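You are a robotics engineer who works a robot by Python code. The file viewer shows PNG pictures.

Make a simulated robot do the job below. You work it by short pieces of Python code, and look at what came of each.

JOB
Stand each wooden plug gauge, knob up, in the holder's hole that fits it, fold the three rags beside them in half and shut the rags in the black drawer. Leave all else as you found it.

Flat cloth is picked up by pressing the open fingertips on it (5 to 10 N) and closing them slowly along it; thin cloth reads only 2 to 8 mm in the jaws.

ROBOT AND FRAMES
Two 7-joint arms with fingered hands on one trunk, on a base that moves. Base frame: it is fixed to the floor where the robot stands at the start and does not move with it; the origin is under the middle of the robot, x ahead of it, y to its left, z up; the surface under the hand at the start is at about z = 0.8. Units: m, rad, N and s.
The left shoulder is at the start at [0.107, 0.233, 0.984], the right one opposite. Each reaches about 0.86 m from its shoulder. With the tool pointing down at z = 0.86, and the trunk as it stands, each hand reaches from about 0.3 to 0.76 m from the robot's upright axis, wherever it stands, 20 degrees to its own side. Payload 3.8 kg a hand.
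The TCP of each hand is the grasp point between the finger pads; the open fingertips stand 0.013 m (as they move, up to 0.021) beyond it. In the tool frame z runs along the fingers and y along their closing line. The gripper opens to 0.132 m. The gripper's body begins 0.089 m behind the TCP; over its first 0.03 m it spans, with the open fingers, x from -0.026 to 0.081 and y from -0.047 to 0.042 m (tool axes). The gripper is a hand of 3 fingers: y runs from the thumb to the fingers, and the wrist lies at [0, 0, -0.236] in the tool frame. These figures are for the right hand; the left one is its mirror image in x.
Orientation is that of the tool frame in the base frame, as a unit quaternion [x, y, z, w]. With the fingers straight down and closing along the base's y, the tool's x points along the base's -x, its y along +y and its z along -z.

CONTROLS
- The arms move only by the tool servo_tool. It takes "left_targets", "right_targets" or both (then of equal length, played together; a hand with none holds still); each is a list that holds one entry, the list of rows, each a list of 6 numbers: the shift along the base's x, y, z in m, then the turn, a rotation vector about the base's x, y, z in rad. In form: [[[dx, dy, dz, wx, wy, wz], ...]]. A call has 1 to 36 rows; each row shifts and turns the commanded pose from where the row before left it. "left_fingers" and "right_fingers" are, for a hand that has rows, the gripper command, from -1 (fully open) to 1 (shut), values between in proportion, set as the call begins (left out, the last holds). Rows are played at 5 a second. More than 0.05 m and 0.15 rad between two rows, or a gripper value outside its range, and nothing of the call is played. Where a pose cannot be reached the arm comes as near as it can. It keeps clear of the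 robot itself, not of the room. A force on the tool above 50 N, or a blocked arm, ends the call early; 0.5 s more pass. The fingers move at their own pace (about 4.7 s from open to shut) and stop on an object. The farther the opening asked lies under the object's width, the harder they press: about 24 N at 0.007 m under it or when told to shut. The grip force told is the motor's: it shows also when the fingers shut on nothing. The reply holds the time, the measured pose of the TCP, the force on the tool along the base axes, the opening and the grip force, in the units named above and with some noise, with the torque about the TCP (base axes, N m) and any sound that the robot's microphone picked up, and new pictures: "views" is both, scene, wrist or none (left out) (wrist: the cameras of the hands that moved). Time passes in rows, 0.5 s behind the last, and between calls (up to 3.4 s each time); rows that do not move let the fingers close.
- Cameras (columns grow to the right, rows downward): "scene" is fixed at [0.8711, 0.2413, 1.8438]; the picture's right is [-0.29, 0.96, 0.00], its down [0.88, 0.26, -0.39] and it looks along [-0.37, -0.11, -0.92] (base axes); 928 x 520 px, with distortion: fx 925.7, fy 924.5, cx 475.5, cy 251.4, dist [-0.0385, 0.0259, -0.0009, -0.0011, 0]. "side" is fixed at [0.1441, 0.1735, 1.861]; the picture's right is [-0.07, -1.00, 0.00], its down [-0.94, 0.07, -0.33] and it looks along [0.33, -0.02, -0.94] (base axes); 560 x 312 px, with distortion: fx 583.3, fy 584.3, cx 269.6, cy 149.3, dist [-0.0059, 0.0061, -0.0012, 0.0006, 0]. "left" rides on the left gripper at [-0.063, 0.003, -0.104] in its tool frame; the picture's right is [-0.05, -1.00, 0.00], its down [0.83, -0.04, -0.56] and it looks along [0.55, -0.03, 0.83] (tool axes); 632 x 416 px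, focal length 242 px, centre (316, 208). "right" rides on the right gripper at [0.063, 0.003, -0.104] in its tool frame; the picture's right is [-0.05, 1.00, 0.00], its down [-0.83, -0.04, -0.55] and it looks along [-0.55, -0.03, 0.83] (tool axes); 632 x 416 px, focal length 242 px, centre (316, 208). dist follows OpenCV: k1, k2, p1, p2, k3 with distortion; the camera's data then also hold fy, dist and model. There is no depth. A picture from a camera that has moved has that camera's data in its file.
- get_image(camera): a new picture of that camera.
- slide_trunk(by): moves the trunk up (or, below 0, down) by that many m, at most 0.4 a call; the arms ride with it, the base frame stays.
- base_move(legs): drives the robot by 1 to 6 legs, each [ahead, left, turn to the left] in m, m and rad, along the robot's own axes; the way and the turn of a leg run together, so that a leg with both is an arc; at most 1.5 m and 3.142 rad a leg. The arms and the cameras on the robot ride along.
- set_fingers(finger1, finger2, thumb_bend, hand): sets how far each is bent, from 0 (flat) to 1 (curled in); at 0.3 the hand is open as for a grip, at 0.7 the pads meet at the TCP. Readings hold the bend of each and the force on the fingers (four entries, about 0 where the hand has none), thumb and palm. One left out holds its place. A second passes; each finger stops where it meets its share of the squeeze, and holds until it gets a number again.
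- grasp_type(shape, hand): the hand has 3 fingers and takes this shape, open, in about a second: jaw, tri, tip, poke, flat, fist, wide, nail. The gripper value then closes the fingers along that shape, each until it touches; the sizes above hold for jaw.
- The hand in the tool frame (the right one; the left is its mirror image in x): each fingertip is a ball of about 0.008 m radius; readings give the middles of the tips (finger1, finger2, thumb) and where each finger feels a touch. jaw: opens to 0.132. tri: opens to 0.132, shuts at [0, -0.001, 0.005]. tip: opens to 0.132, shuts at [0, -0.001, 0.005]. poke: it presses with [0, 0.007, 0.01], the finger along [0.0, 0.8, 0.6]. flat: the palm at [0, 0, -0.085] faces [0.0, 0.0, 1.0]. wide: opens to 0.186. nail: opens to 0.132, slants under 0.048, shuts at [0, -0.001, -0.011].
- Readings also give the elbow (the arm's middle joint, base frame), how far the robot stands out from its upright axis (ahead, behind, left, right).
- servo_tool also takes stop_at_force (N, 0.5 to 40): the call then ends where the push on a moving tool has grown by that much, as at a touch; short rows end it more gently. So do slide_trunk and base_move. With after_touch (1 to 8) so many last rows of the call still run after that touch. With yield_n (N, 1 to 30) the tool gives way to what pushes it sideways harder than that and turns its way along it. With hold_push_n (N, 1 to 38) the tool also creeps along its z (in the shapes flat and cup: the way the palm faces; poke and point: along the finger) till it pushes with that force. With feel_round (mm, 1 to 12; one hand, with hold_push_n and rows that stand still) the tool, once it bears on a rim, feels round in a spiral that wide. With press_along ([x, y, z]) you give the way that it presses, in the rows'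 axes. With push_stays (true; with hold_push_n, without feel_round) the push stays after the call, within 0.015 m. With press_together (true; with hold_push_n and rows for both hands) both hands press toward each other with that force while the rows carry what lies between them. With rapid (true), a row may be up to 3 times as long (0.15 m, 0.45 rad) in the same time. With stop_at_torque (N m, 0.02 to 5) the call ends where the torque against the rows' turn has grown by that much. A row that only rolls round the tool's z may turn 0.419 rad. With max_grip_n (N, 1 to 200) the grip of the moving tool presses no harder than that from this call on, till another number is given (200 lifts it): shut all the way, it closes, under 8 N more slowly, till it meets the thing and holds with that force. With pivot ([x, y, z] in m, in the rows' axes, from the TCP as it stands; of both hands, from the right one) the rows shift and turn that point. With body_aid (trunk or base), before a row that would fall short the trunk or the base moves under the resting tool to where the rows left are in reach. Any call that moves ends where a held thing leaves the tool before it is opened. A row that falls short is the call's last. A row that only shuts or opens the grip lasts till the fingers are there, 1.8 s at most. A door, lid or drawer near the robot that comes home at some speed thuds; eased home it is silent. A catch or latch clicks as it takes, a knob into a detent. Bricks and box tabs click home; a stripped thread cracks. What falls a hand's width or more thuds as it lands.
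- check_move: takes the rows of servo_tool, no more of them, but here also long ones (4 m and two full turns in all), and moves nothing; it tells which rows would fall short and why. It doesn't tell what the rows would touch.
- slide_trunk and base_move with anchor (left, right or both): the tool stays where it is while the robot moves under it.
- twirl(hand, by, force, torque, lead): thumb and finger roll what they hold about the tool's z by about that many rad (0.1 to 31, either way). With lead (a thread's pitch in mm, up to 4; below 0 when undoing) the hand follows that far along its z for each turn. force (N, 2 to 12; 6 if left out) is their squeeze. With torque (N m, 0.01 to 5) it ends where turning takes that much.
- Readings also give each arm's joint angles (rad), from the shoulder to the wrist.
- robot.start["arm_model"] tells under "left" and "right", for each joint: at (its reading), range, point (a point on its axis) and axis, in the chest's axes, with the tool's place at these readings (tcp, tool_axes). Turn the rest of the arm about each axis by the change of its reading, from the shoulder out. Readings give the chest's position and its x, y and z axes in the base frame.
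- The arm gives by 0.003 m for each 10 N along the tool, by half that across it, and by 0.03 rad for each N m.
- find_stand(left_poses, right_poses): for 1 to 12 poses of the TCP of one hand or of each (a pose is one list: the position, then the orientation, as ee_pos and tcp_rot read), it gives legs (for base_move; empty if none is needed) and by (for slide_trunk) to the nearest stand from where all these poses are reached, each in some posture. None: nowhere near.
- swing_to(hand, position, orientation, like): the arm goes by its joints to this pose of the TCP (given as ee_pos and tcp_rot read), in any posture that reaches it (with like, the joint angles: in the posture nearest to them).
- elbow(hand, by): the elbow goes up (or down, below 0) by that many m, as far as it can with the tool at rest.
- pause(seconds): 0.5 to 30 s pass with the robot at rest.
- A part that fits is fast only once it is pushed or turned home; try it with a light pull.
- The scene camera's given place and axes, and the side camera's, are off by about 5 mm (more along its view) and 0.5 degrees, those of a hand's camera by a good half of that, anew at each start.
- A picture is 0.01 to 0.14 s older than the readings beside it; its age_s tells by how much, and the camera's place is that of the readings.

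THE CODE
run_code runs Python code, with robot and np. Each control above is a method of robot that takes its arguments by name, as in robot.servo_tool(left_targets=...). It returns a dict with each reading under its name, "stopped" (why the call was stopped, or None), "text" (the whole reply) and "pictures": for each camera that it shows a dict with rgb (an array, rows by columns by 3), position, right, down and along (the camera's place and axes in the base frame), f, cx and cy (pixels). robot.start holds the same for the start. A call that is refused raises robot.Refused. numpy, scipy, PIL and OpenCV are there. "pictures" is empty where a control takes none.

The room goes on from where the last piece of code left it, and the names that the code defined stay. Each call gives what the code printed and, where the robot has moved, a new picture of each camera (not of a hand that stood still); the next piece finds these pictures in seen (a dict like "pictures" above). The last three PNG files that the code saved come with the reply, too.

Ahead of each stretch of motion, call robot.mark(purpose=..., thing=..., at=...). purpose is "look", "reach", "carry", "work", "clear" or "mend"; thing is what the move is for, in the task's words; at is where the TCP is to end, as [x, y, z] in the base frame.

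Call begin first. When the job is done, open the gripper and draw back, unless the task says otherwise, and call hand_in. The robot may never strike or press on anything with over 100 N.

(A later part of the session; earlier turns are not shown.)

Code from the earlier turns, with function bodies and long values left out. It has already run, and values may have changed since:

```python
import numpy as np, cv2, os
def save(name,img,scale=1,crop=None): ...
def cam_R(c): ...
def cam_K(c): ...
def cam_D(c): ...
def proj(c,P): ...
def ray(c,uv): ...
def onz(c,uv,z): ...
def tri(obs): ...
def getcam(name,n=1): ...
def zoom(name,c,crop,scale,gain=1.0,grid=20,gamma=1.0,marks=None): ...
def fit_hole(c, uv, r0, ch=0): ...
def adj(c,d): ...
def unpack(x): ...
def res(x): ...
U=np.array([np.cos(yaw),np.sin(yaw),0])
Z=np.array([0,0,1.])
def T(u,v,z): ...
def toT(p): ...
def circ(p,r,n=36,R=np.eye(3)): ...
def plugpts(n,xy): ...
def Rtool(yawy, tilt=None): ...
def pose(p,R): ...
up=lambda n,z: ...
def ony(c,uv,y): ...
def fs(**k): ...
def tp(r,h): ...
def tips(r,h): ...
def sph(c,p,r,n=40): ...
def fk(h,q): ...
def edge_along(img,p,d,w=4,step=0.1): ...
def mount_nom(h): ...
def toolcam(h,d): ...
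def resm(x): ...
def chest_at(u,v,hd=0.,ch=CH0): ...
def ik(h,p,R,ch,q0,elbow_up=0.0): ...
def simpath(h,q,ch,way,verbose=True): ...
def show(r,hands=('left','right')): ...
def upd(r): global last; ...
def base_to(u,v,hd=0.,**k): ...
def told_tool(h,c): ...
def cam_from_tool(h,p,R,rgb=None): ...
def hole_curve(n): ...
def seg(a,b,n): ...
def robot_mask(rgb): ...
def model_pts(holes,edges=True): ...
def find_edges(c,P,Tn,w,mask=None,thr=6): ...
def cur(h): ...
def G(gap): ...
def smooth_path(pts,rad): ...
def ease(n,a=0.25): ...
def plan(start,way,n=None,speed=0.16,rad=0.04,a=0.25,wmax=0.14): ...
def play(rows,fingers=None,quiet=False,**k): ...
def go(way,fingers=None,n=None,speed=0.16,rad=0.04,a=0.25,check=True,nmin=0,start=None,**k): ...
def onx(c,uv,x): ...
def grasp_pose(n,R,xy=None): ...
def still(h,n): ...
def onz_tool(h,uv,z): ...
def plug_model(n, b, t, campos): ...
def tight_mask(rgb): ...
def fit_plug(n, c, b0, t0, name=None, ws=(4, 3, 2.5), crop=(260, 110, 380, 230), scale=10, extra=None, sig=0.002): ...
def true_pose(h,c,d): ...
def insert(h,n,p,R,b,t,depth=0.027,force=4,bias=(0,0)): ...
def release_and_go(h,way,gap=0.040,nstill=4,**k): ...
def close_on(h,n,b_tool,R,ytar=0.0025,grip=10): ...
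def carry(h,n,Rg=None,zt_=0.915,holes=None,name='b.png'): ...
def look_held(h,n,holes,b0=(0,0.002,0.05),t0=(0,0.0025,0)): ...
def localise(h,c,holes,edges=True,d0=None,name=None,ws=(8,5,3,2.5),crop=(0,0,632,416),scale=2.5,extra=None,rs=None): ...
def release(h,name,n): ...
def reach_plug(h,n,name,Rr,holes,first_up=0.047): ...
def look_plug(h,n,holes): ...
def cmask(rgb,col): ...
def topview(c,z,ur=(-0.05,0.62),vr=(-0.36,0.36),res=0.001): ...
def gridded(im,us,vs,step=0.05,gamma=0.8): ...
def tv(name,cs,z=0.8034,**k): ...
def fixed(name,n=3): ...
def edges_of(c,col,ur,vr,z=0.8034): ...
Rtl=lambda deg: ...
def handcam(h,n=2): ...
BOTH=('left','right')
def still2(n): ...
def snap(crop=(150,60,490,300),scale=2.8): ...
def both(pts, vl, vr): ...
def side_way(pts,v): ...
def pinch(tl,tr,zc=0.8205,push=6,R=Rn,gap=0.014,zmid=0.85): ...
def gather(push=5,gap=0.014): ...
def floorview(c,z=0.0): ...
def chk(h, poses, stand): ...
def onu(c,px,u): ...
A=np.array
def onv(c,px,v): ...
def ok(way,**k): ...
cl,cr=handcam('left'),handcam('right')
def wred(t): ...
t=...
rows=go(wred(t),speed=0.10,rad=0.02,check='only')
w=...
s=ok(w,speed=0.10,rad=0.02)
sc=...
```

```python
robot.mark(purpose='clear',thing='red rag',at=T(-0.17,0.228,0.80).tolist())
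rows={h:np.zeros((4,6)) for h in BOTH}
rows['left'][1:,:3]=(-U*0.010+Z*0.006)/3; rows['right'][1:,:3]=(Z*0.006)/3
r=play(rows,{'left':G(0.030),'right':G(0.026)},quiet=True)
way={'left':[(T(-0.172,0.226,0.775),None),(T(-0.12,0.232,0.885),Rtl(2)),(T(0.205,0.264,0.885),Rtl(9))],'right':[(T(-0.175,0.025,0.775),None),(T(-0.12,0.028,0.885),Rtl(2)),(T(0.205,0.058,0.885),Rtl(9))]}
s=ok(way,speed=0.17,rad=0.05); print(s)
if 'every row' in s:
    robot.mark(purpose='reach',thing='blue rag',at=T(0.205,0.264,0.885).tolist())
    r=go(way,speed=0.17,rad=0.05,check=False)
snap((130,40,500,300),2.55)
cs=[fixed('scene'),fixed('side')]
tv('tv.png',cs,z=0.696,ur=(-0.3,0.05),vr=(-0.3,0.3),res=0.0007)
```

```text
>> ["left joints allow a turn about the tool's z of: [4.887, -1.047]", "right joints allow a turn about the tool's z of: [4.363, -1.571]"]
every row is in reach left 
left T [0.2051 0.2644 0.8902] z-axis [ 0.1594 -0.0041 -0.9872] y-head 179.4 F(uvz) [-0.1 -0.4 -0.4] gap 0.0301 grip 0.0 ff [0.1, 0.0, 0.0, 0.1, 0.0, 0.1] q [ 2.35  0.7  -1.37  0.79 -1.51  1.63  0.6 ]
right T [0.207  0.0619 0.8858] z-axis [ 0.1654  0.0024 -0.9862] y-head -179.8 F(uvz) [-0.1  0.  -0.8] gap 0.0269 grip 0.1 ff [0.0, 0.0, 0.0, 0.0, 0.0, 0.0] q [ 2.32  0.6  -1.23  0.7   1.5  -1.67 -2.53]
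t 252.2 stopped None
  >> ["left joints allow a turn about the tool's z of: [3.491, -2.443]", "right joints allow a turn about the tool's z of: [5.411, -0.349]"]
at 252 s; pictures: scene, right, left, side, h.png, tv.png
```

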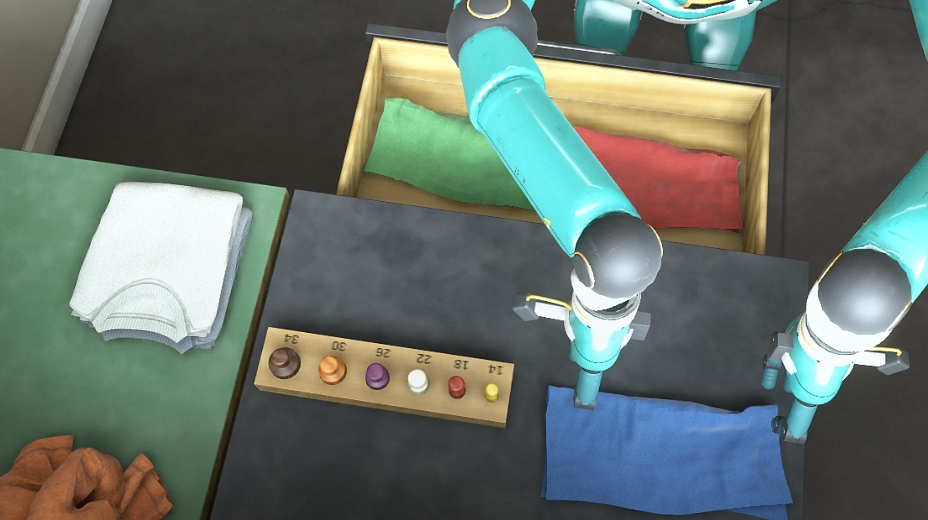

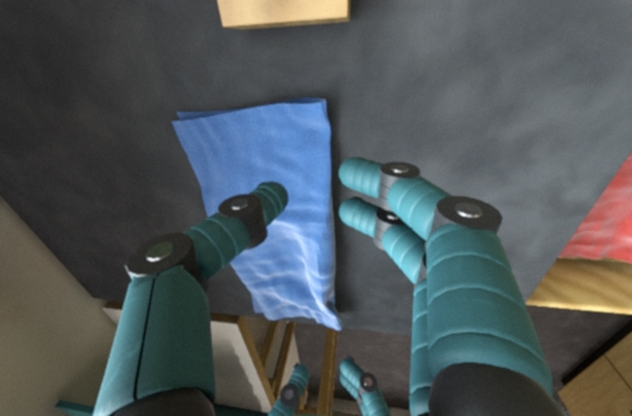

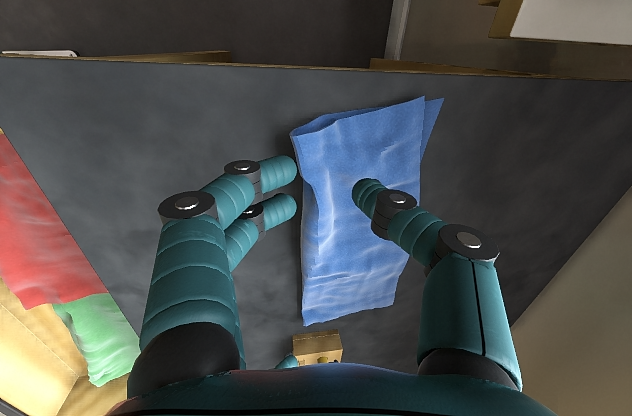

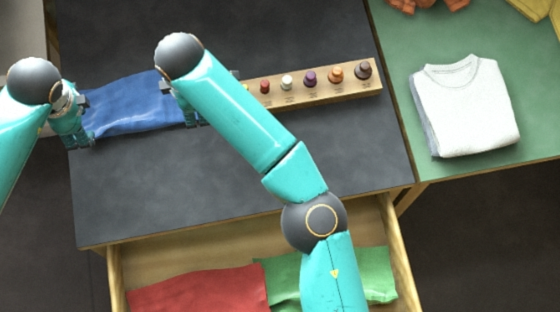

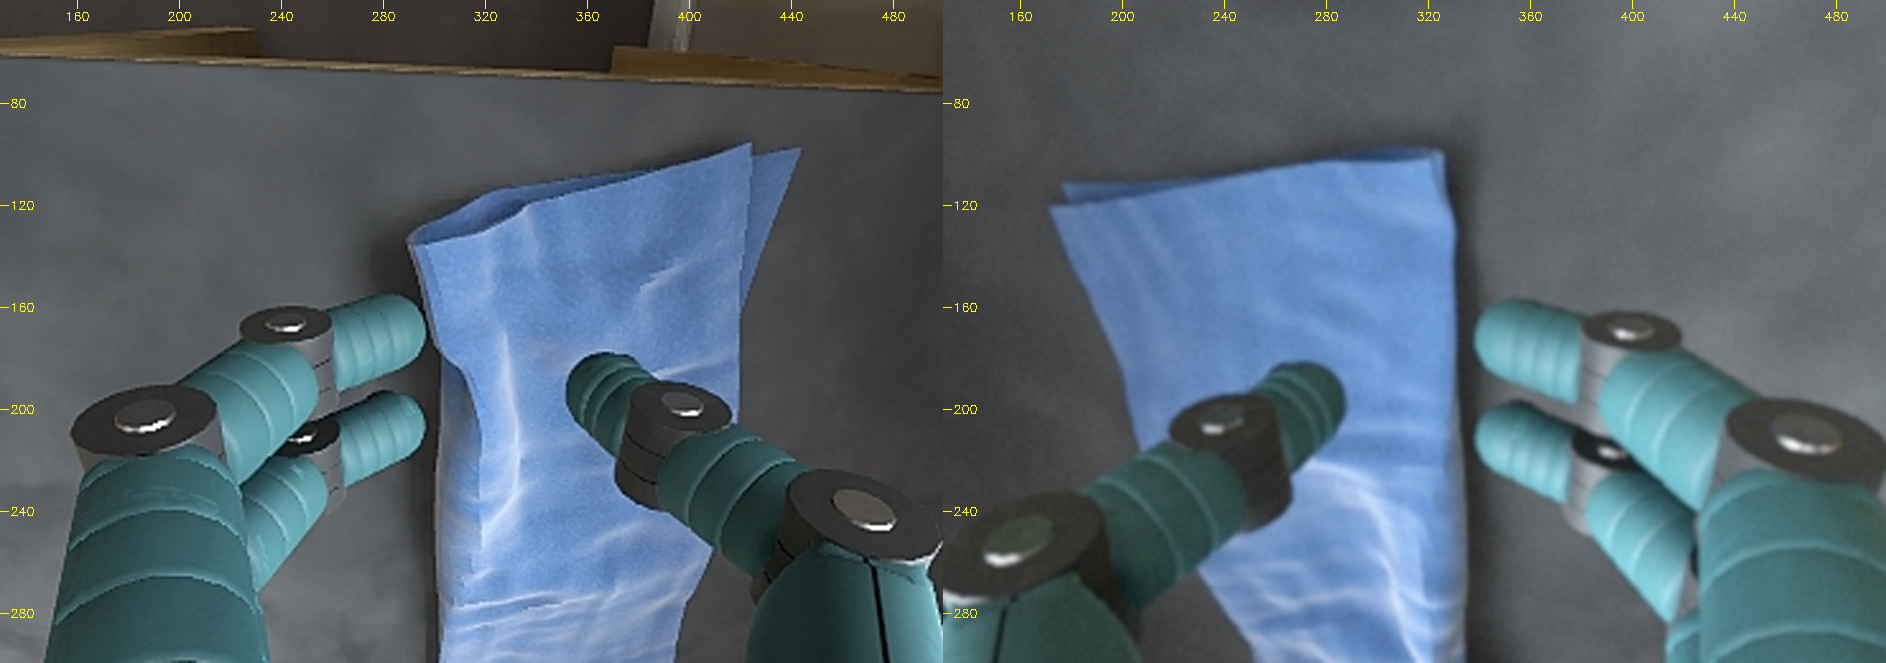

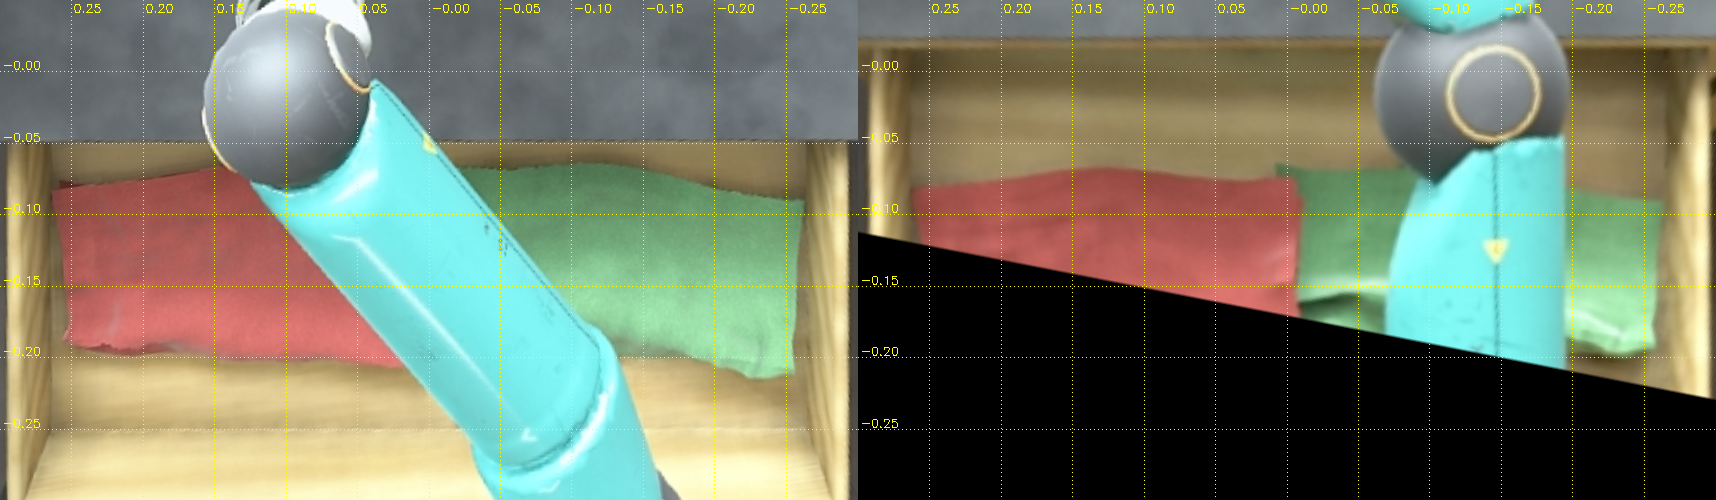

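```python
cl,cr=handcam('left'),handcam('right'); sc=fixed('scene')
p,e=tri([(cr,A((325,99.))),(sc,A((548.5,387)))]); pa=toT(p); print(pa,e)
p,e=tri([(cl,A((291,133.))),(cr,A((341,329.)))]); pb=toT(p); print(pb,e)
print('R apex at hand',toT(onz(cr,(330,130),pa[2])),toT(onz(cr,(331,160),pa[2])),'L',toT(onz(cl,(297,160),pb[2])),toT(onz(cl,(302,177),pb[2])),toT(onz(cl,(302,200),0.815)))
print('corners R',toT(onz(cr,(176,111),0.803)),toT(onz(cr,(171,121),0.805)),'L',toT(onz(cl,(444,97),0.803)),toT(onz(cl,(424,95),0.805)))
for t in(4,6,8):
    w={'left':[(T(0.214,0.262,0.86),Rtl(t+1)),(T(0.214,0.262,0.818),Rtl(t-1))],'right':[(T(0.217,0.058,0.86),Rtl(t+1)),(T(0.217,0.058,0.818),Rtl(t))]}
    print(t,ok(w))
```

```text
[0.2063 0.0257 0.8084] [array([0.5, 1.6]), array([-0.9,  0.2])]
[0.1925 0.2785 0.8246] [array([0., 0.]), array([0., 0.])]
R apex at hand [0.2035 0.0458 0.8084] [0.2031 0.0691 0.8084] L [0.1967 0.2584 0.8246] [0.2006 0.2442 0.8246] [0.202 0.217 0.815]
corners R [0.327  0.0316 0.803 ] [0.3331 0.0388 0.805 ] L [0.3163 0.3003 0.803 ] [0.2972 0.3017 0.805 ]
4 every row is in reach left 
6 every row is in reach left 
8 every row is in reach left
at 252 s; pictures: scene, side
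```

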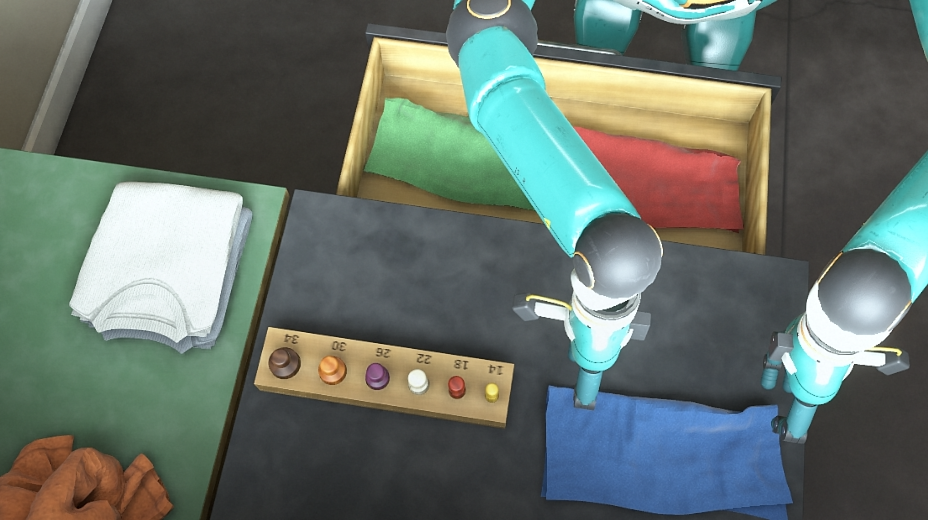

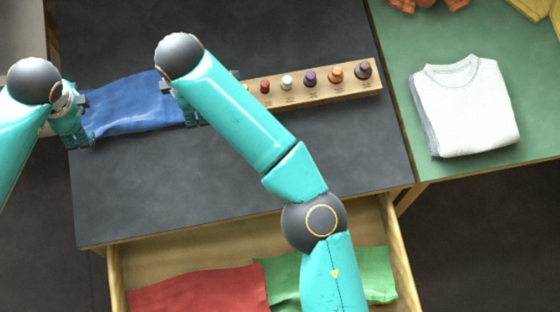

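```python
robot.mark(purpose='reach',thing='blue rag',at=T(0.208,0.264,0.816).tolist())
for t in(2,3,4):
    w={'left':[(T(0.208,0.264,0.86),Rtl(t+1)),(T(0.208,0.264,0.8163),Rtl(t-1))],'right':[(T(0.2165,0.058,0.86),Rtl(t+2)),(T(0.2165,0.058,0.8163),Rtl(t))]}
    s=ok(w,speed=0.07,rad=0.015); print(t,s)
    if 'every row' in s: break
r=go(w,fingers={'left':G(0.038),'right':G(0.035)},speed=0.07,rad=0.015,check=False,max_grip_n=11)
print([toT(cur(h)[0]) for h in BOTH])
snap()
```

```text
2 right hand would fall short: row 3 (row 3: the arm is stretched; short by 0.006 m and 0.017 rad; no clear posture reaches the last pose from here; it does with the base 0.1 m ahead and 0.0 to the left; it does with the tool turned by [0.035, -0.262, 0.0] rad a
3 right hand would fall short: row 4 (row 4: the arm is stretched; short by 0.011 m and 0.017 rad; the last pose is in reach with the trunk moved by -0.05 m; with body_aid the robot looks for a place from which the rows are in reach) left 
4 every row is in reach left 
left T [0.2081 0.2646 0.8216] z-axis [ 0.0551 -0.0025 -0.9985] y-head 179.2 F(uvz) [-0.2  0.2  1.3] gap 0.0378 grip 0.0 ff [1.0, 0.5, 0.0, 0.0, 0.1, 0.1] q [ 2.26  0.59 -1.39  0.59 -1.49  1.61  0.48]
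right T [0.22   0.0622 0.8174] z-axis [ 0.0835 -0.0011 -0.9965] y-head -179.9 F(uvz) [ 0.2  0.2 -0.1] gap 0.0355 grip 0.1 ff [0.0, 0.1, 0.1, 0.1, 0.1, 0.0] q [ 2.27  0.36 -1.21  0.22  1.44 -1.62 -2.79]
t 254.0 stopped None
  >> ["left joints allow a turn about the tool's z of: [3.491, -2.443]", "right joints allow a turn about the tool's z of: [5.76, -0.175]"]
[array([0.2079, 0.2639, 0.8168]), array([0.217 , 0.0582, 0.8164])]
at 254 s; pictures: scene, right, left, side, h.png
```

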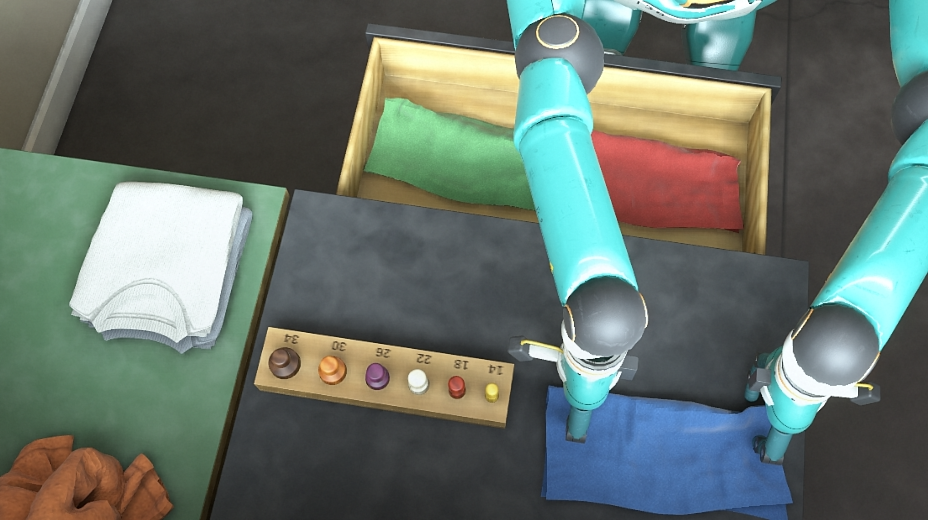

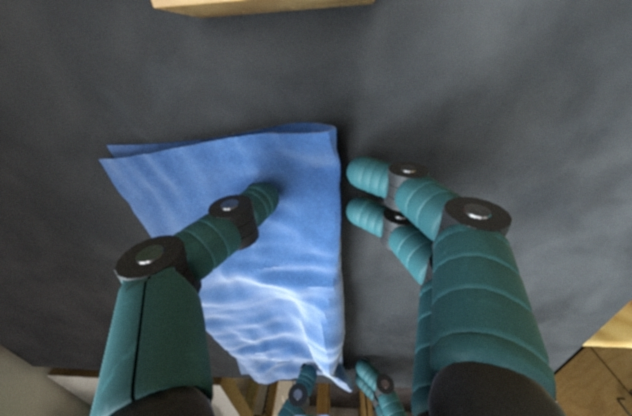

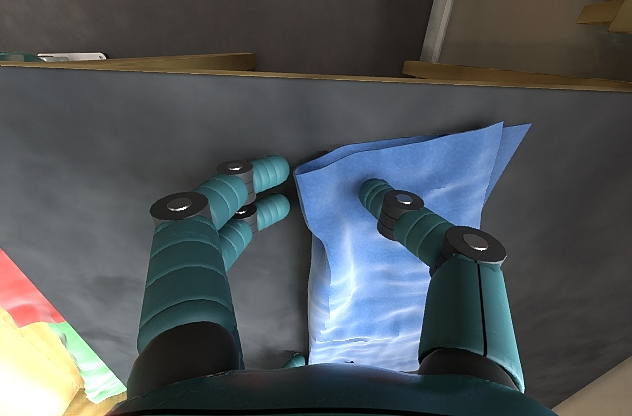

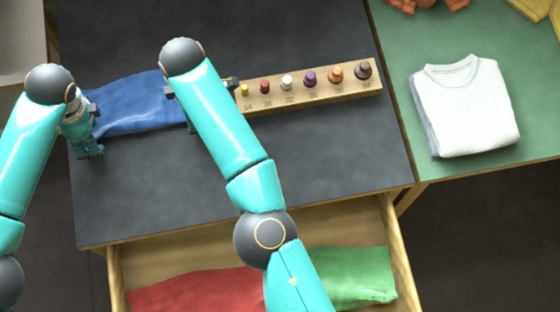

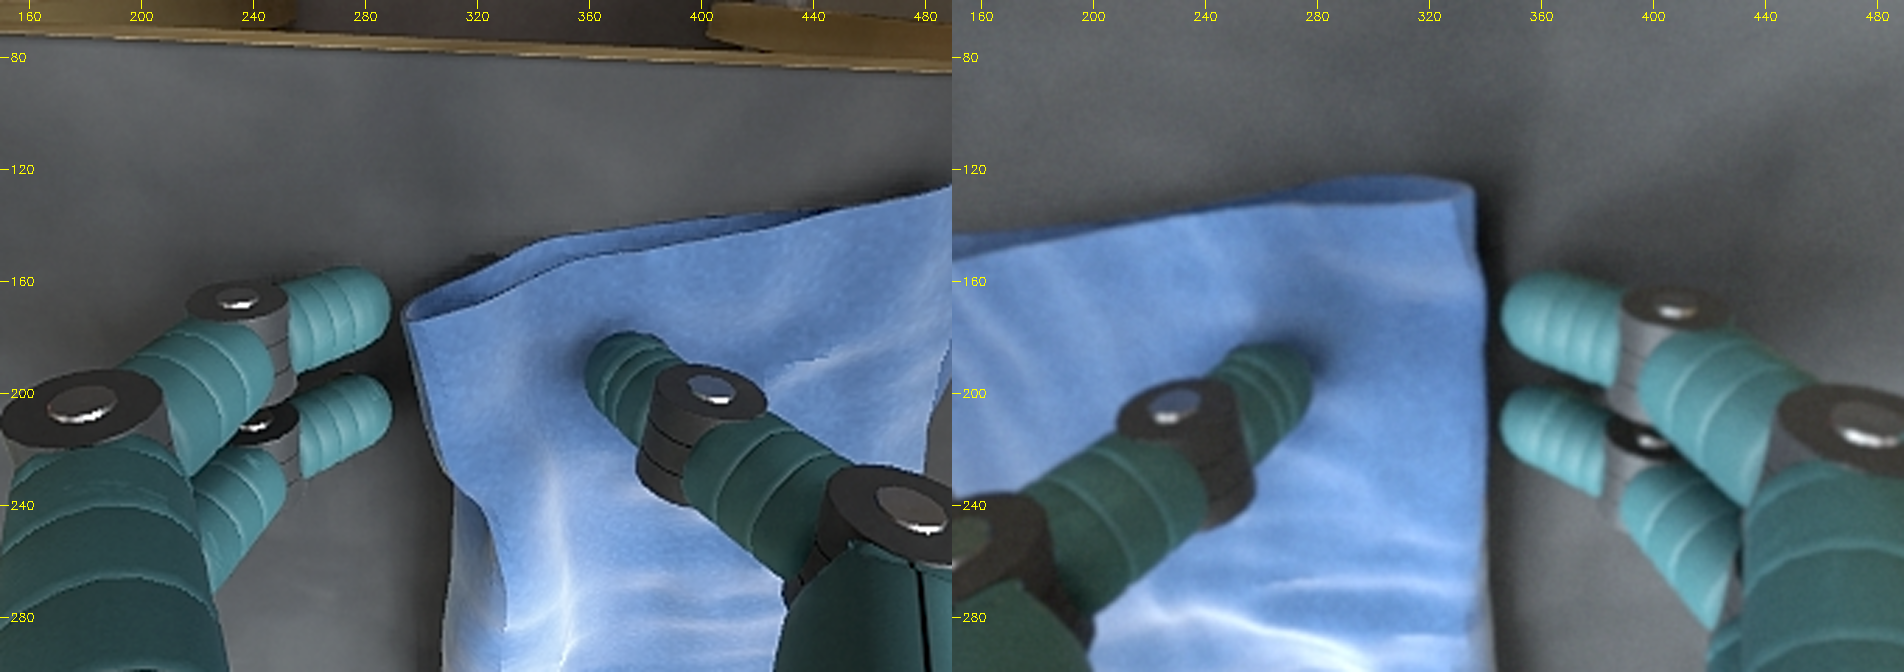

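```python
rows=still2(7); rows['right'][:4,2]=-0.0003; rows['left'][2:5,2]=-0.0002
r=play(rows,{h:1.0 for h in BOTH},max_grip_n=11)
print(r['left_fingertips'],r['right_fingertips'])
snap()
```

```text
left T [0.2082 0.2646 0.8218] z-axis [ 0.0579 -0.0027 -0.9983] y-head 179.3 F(uvz) [-0.9 -0.6  3.6] gap 0.0 grip 11.2 ff [0.1, 0.0, 0.0, 0.0, 0.0, 0.1] q [ 2.26  0.59 -1.39  0.59 -1.49  1.61  0.48]
right T [0.22   0.062  0.8172] z-axis [ 0.0848 -0.0026 -0.9964] y-head -179.9 F(uvz) [-0.4  0.5  1.3] gap 0.0 grip 10.5 ff [0.1, 0.0, 0.1, 0.0, 0.1, 0.0] q [ 2.27  0.36 -1.21  0.23  1.45 -1.61 -2.79]
t 257.7 stopped None
  >> ["left joints allow a turn about the tool's z of: [3.491, -2.443]", "right joints allow a turn about the tool's z of: [5.76, -0.175]"]
[[-0.0123, 0.0052, 0.0059], [0.0116, 0.0062, 0.0067], [0.0, -0.0115, 0.0044]] [[0.0118, 0.0024, 0.0069], [-0.0115, 0.0026, 0.0073], [0.0001, -0.0066, 0.0049]]
at 258 s; pictures: scene, right, left, side, h.png
```

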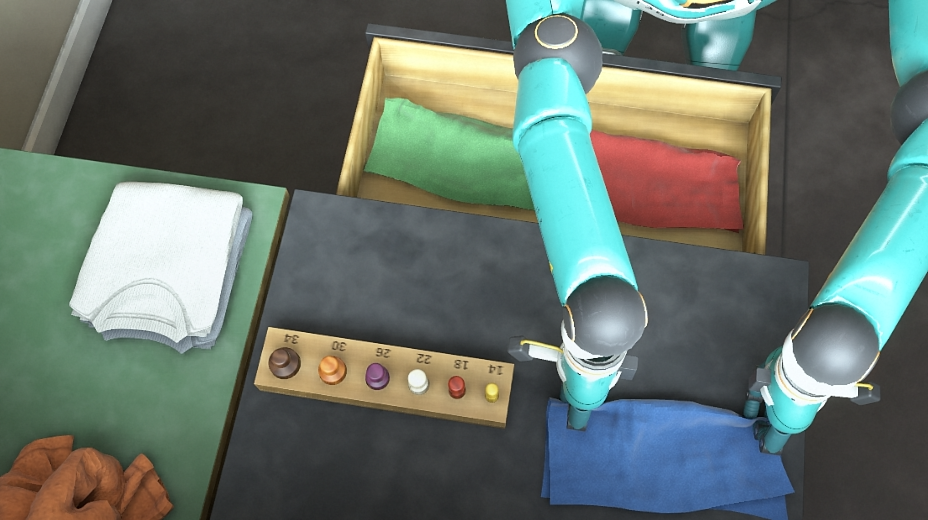

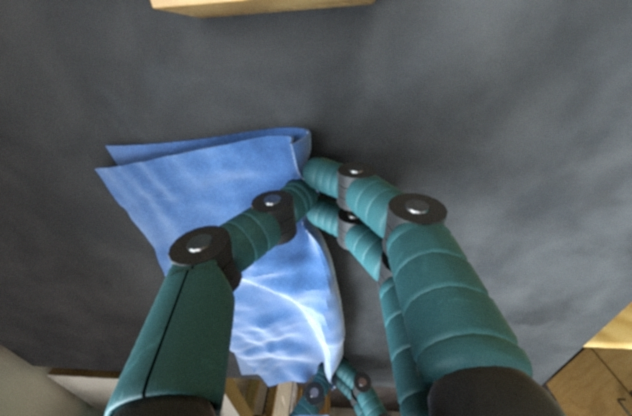

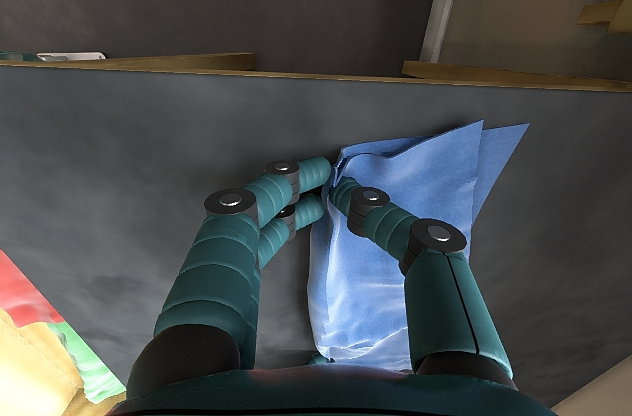

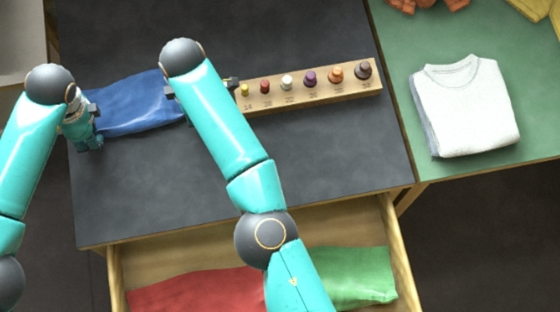

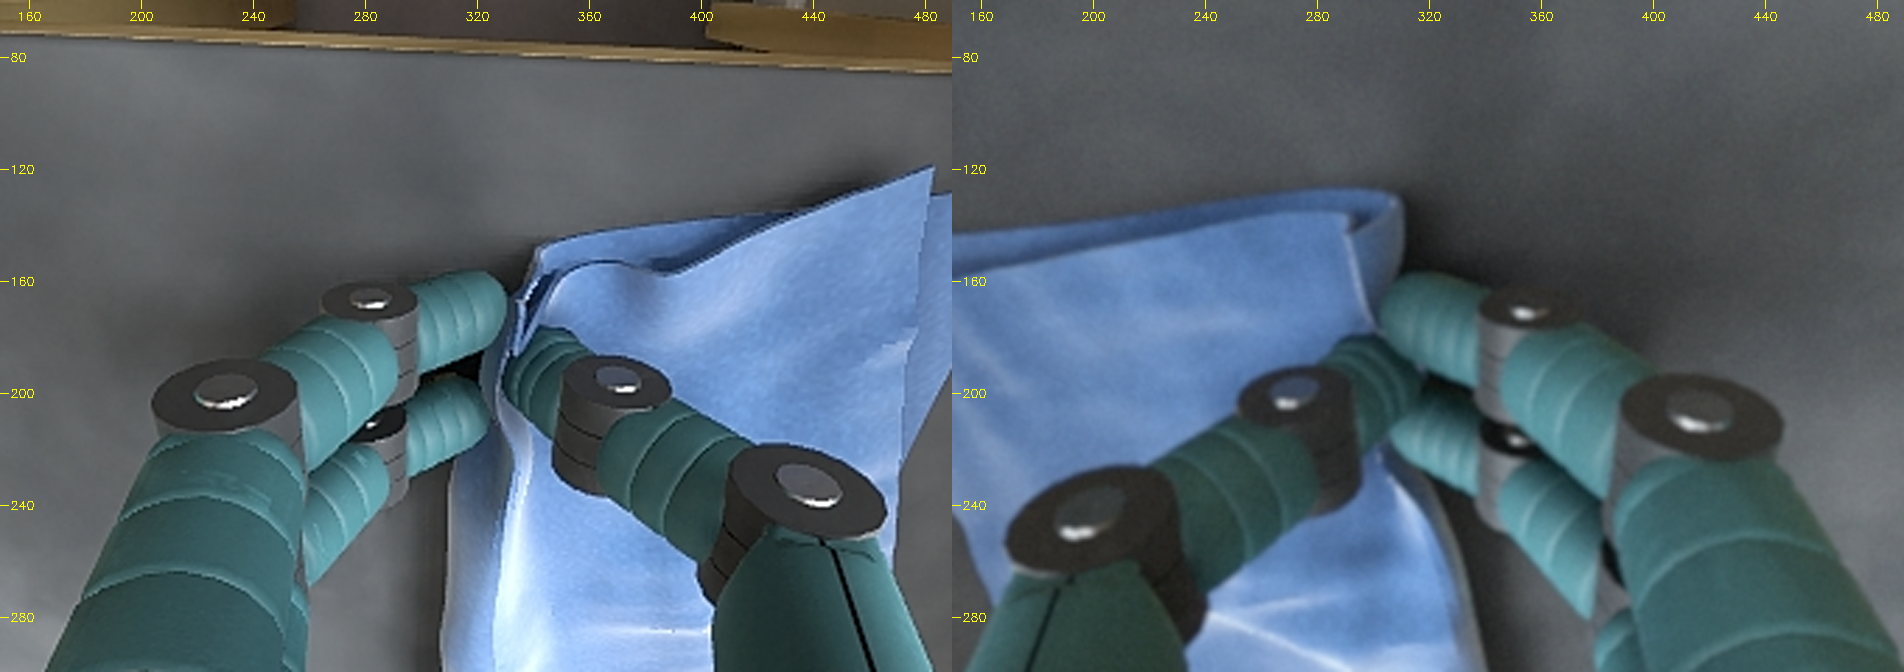

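```python
robot.mark(purpose='carry',thing='blue rag',at=T(0.12,0.258,0.962).tolist())
way={'left':[(T(0.206,0.264,0.85),Rtl(6)),(T(0.19,0.263,0.925),None),(T(0.12,0.258,0.962),Rtl(6))],'right':[(T(0.212,0.0585,0.85),Rtl(7)),(T(0.193,0.058,0.925),None),(T(0.12,0.053,0.962),Rtl(6))]}
s=ok(way,speed=0.085,rad=0.03); print(s)
if 'every row' in s:
    r=go(way,speed=0.085,rad=0.03,check=False)
    print(r['left_fingertips'],r['right_fingertips'])
    snap((100,20,530,330),2.2)
    sc=fixed('scene'); zoom('z.png',sc,(520,230,850,420),4.5,gamma=0.85,grid=20)
```

```text
every row is in reach left 
left T [0.1203 0.2589 0.9656] z-axis [ 0.0962 -0.0012 -0.9954] y-head 179.3 F(uvz) [-0.2 -0.5 -0.4] gap 0.0 grip 11.1 ff [0.0, 0.1, 0.0, 0.0, 0.0, 0.0] q [ 2.47  0.87 -1.34  1.13 -1.37  1.8   0.82]
right T [0.1235 0.057  0.9618] z-axis [ 0.1146 -0.0003 -0.9934] y-head 180.0 F(uvz) [ 0.   0.1 -0.3] gap 0.0 grip 10.9 ff [0.1, 0.0, 0.0, 0.0, 0.0, 0.0] q [ 2.42  0.8  -1.24  1.11  1.68 -1.83 -2.27]
t 261.0 stopped None
  >> ["left joints allow a turn about the tool's z of: [3.84, -2.094]", "right joints allow a turn about the tool's z of: [5.236, -0.698]"]
[[-0.0123, 0.0052, 0.0059], [0.0116, 0.0062, 0.0067], [0.0, -0.0115, 0.0044]] [[0.0118, 0.0024, 0.0069], [-0.0115, 0.0026, 0.0073], [0.0001, -0.0066, 0.0049]]
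at 262 s; pictures: scene, right, left, side, h.png, z.png
```

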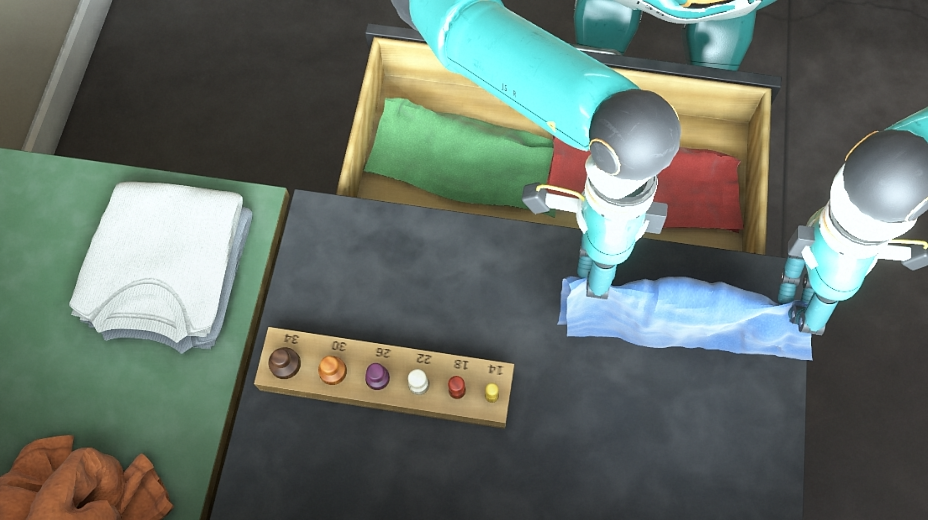

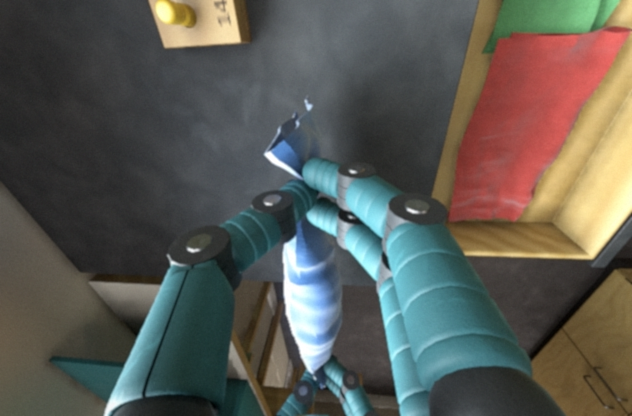

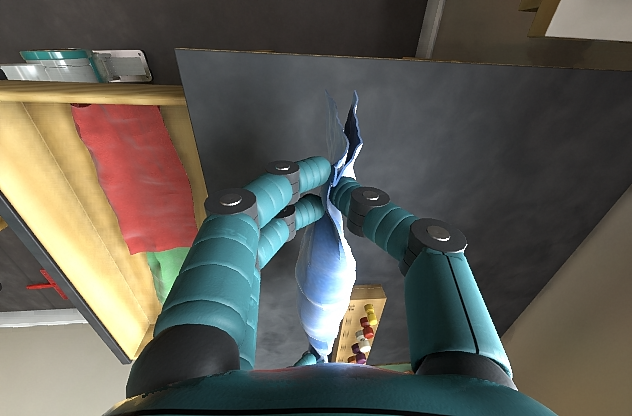

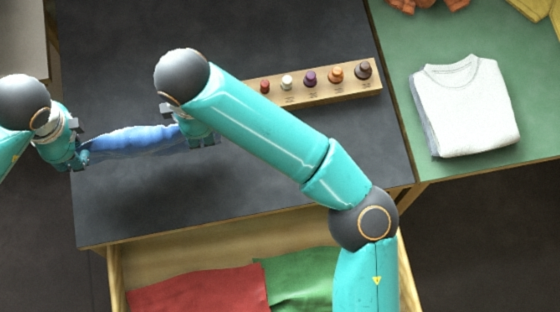

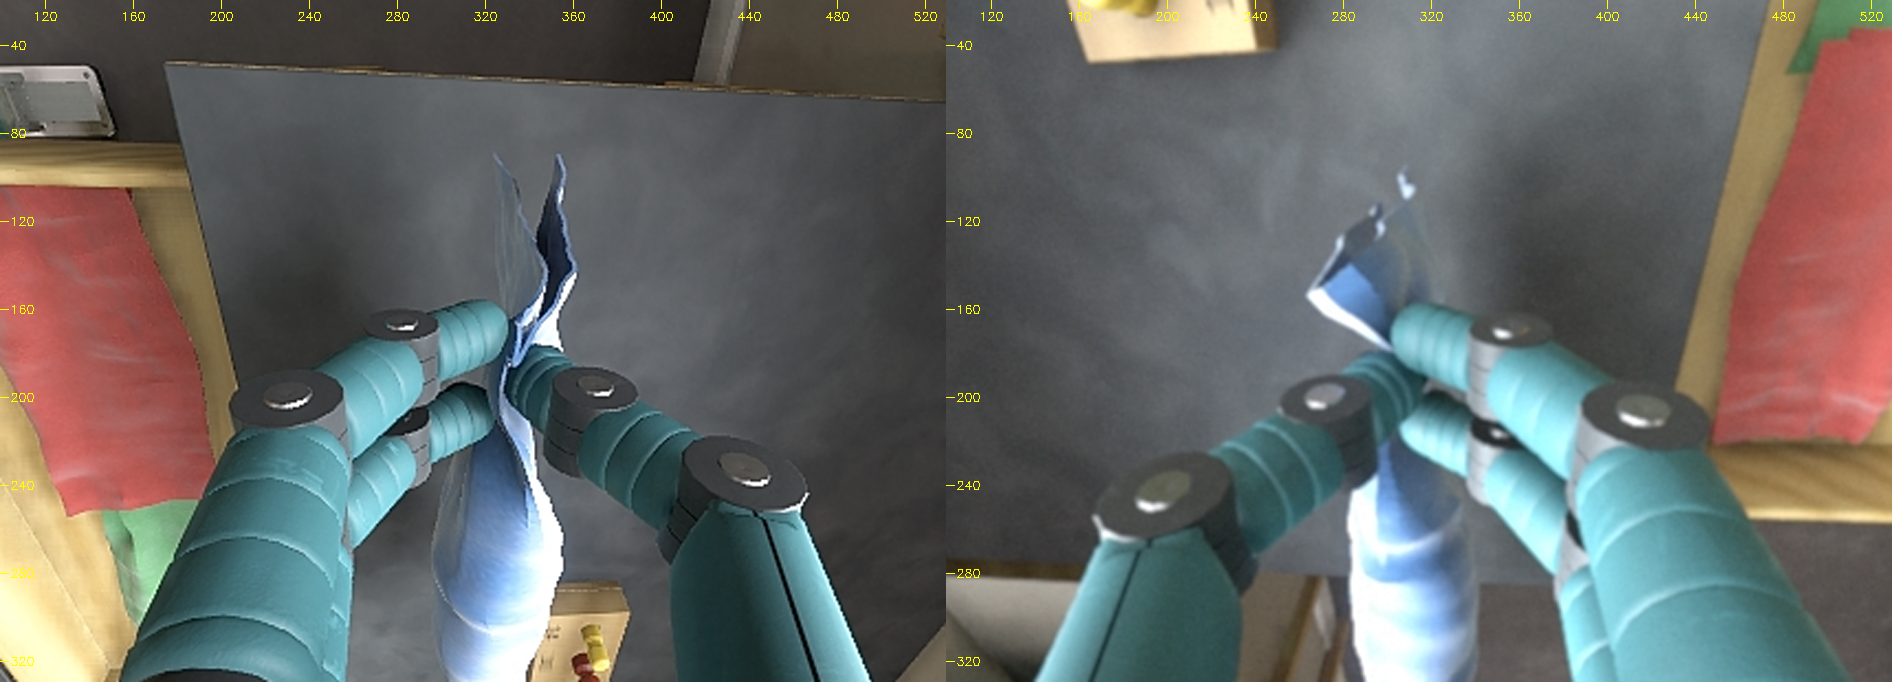

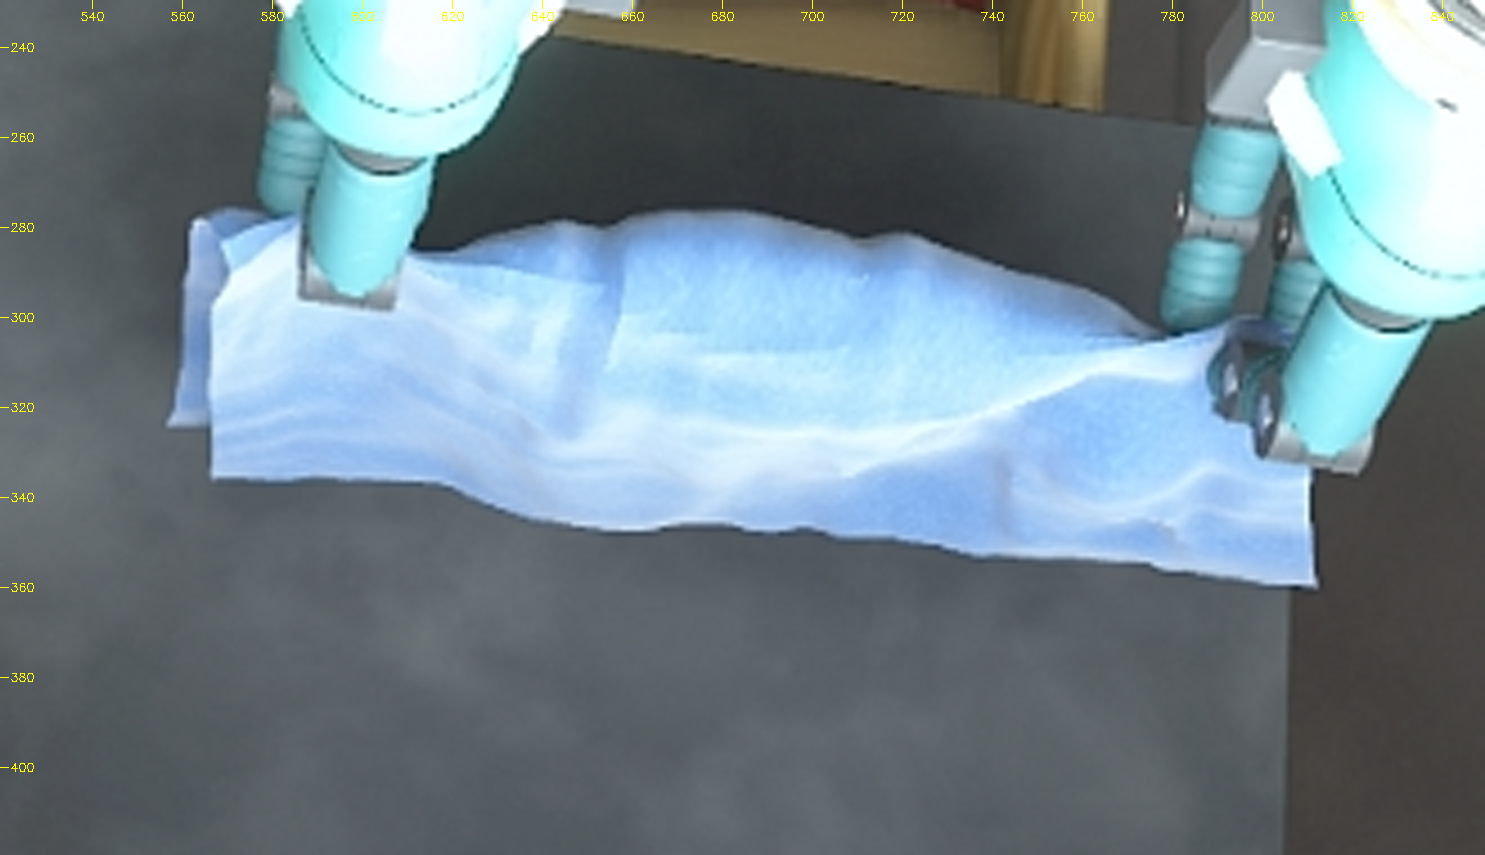

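```python
cl,cr=handcam('left'),handcam('right')
for nm,c,a,b in(('R far',cr,(566,335.7),(296,111)),('R near',cr,(556.5,324),(308,95)),('L far',cl,(812,359.7),(353,89))):
    p,e=tri([(sc,A(a)),(c,A(b))]); print(nm,toT(p),e)
for z in(0.86,0.85,0.84,0.83): q=onz(cl,(324,89),z); print('L near',toT(q),proj(sc,q),np.linalg.norm(q-cur('left')[0]))
print([toT(cur(h)[0]) for h in BOTH])
```

```text
R far [0.1501 0.0376 0.833 ] [array([-0.3,  0. ]), array([0.1, 0.3])]
R near [0.138  0.0249 0.8331] [array([-0.5,  0.1]), array([0.2, 0.7])]
L far [0.1506 0.3003 0.8797] [array([-1. , -0.9]), array([ 1.4, -1.7])]
L near [0.1311 0.296  0.86  ] [[801.4587 346.3354]] 0.1077501214352487
L near [0.1324 0.2947 0.85  ] [[797.3595 349.8727]] 0.11683224452557299
L near [0.1337 0.2934 0.84  ] [[793.3287 353.3502]] 0.12608051820456279
L near [0.135  0.2921 0.83  ] [[789.3647 356.7693]] 0.1354609161302783
[array([0.1206, 0.2584, 0.9604]), array([0.1207, 0.0529, 0.9607])]
at 262 s; pictures: none, as the robot has not moved
```

```python
robot.mark(purpose='carry',thing='blue rag',at=T(-0.106,0.208,0.726).tolist())
w1={'right':[(T(-0.046,0.008,0.952),None),(T(-0.046,0.004,0.86),None),(T(-0.048,0.004,0.826),None),(T(-0.072,0.004,0.808),Rtl(5))],
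    'left':[(T(-0.046,0.213,0.94),None),(T(-0.046,0.208,0.84),None),(T(-0.049,0.208,0.808),None),(T(-0.063,0.208,0.783),Rtl(6))]}
w2={'right':[(T(-0.115,0.004,0.775),None),(T(-0.147,0.004,0.735),Rtl(5))],'left':[(T(-0.085,0.208,0.757),None),(T(-0.106,0.208,0.727),Rtl(10))]}
s=ok({h:w1[h]+w2[h] for h in BOTH},speed=0.11,rad=0.025); print(s)
if 'every row' in s:
    r=go(w1,speed=0.11,rad=0.025,check=False)
    print([toT(cur(h)[0]) for h in BOTH])
    snap((100,20,530,330),2.2)
    sd=fixed('side'); zoom('z.png',sd,(90,200,340,312),6,gamma=0.9,grid=10)
```

```text
every row is in reach left 
right T [-0.0695  0.0076  0.8089] z-axis [ 0.0962 -0.0005 -0.9954] y-head -179.9 F(uvz) [ 0.2 -0.  -0.4] gap 0.0 grip 11.0 ff [0.0, 0.0, 0.0, 0.0, 0.0, 0.1] q [ 2.16  1.25 -1.28  2.22  1.7  -1.54 -1.68]
left T [-0.0637  0.2089  0.788 ] z-axis [ 0.1105  0.0003 -0.9939] y-head 178.9 F(uvz) [-0.1 -0.2 -0.1] gap 0.0 grip 11.2 ff [0.0, 0.0, 0.1, 0.0, 0.1, 0.0] q [ 2.24  1.   -1.4   2.11 -1.51  1.48  1.6 ]
t 266.3 stopped None
  >> ["left joints allow a turn about the tool's z of: [4.538, -1.396]", "right joints allow a turn about the tool's z of: [4.712, -1.222]"]
[array([-0.0638,  0.2081,  0.7832]), array([-0.0726,  0.0036,  0.8079])]
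at 266 s; pictures: scene, right, left, side, h.png, z.png
```

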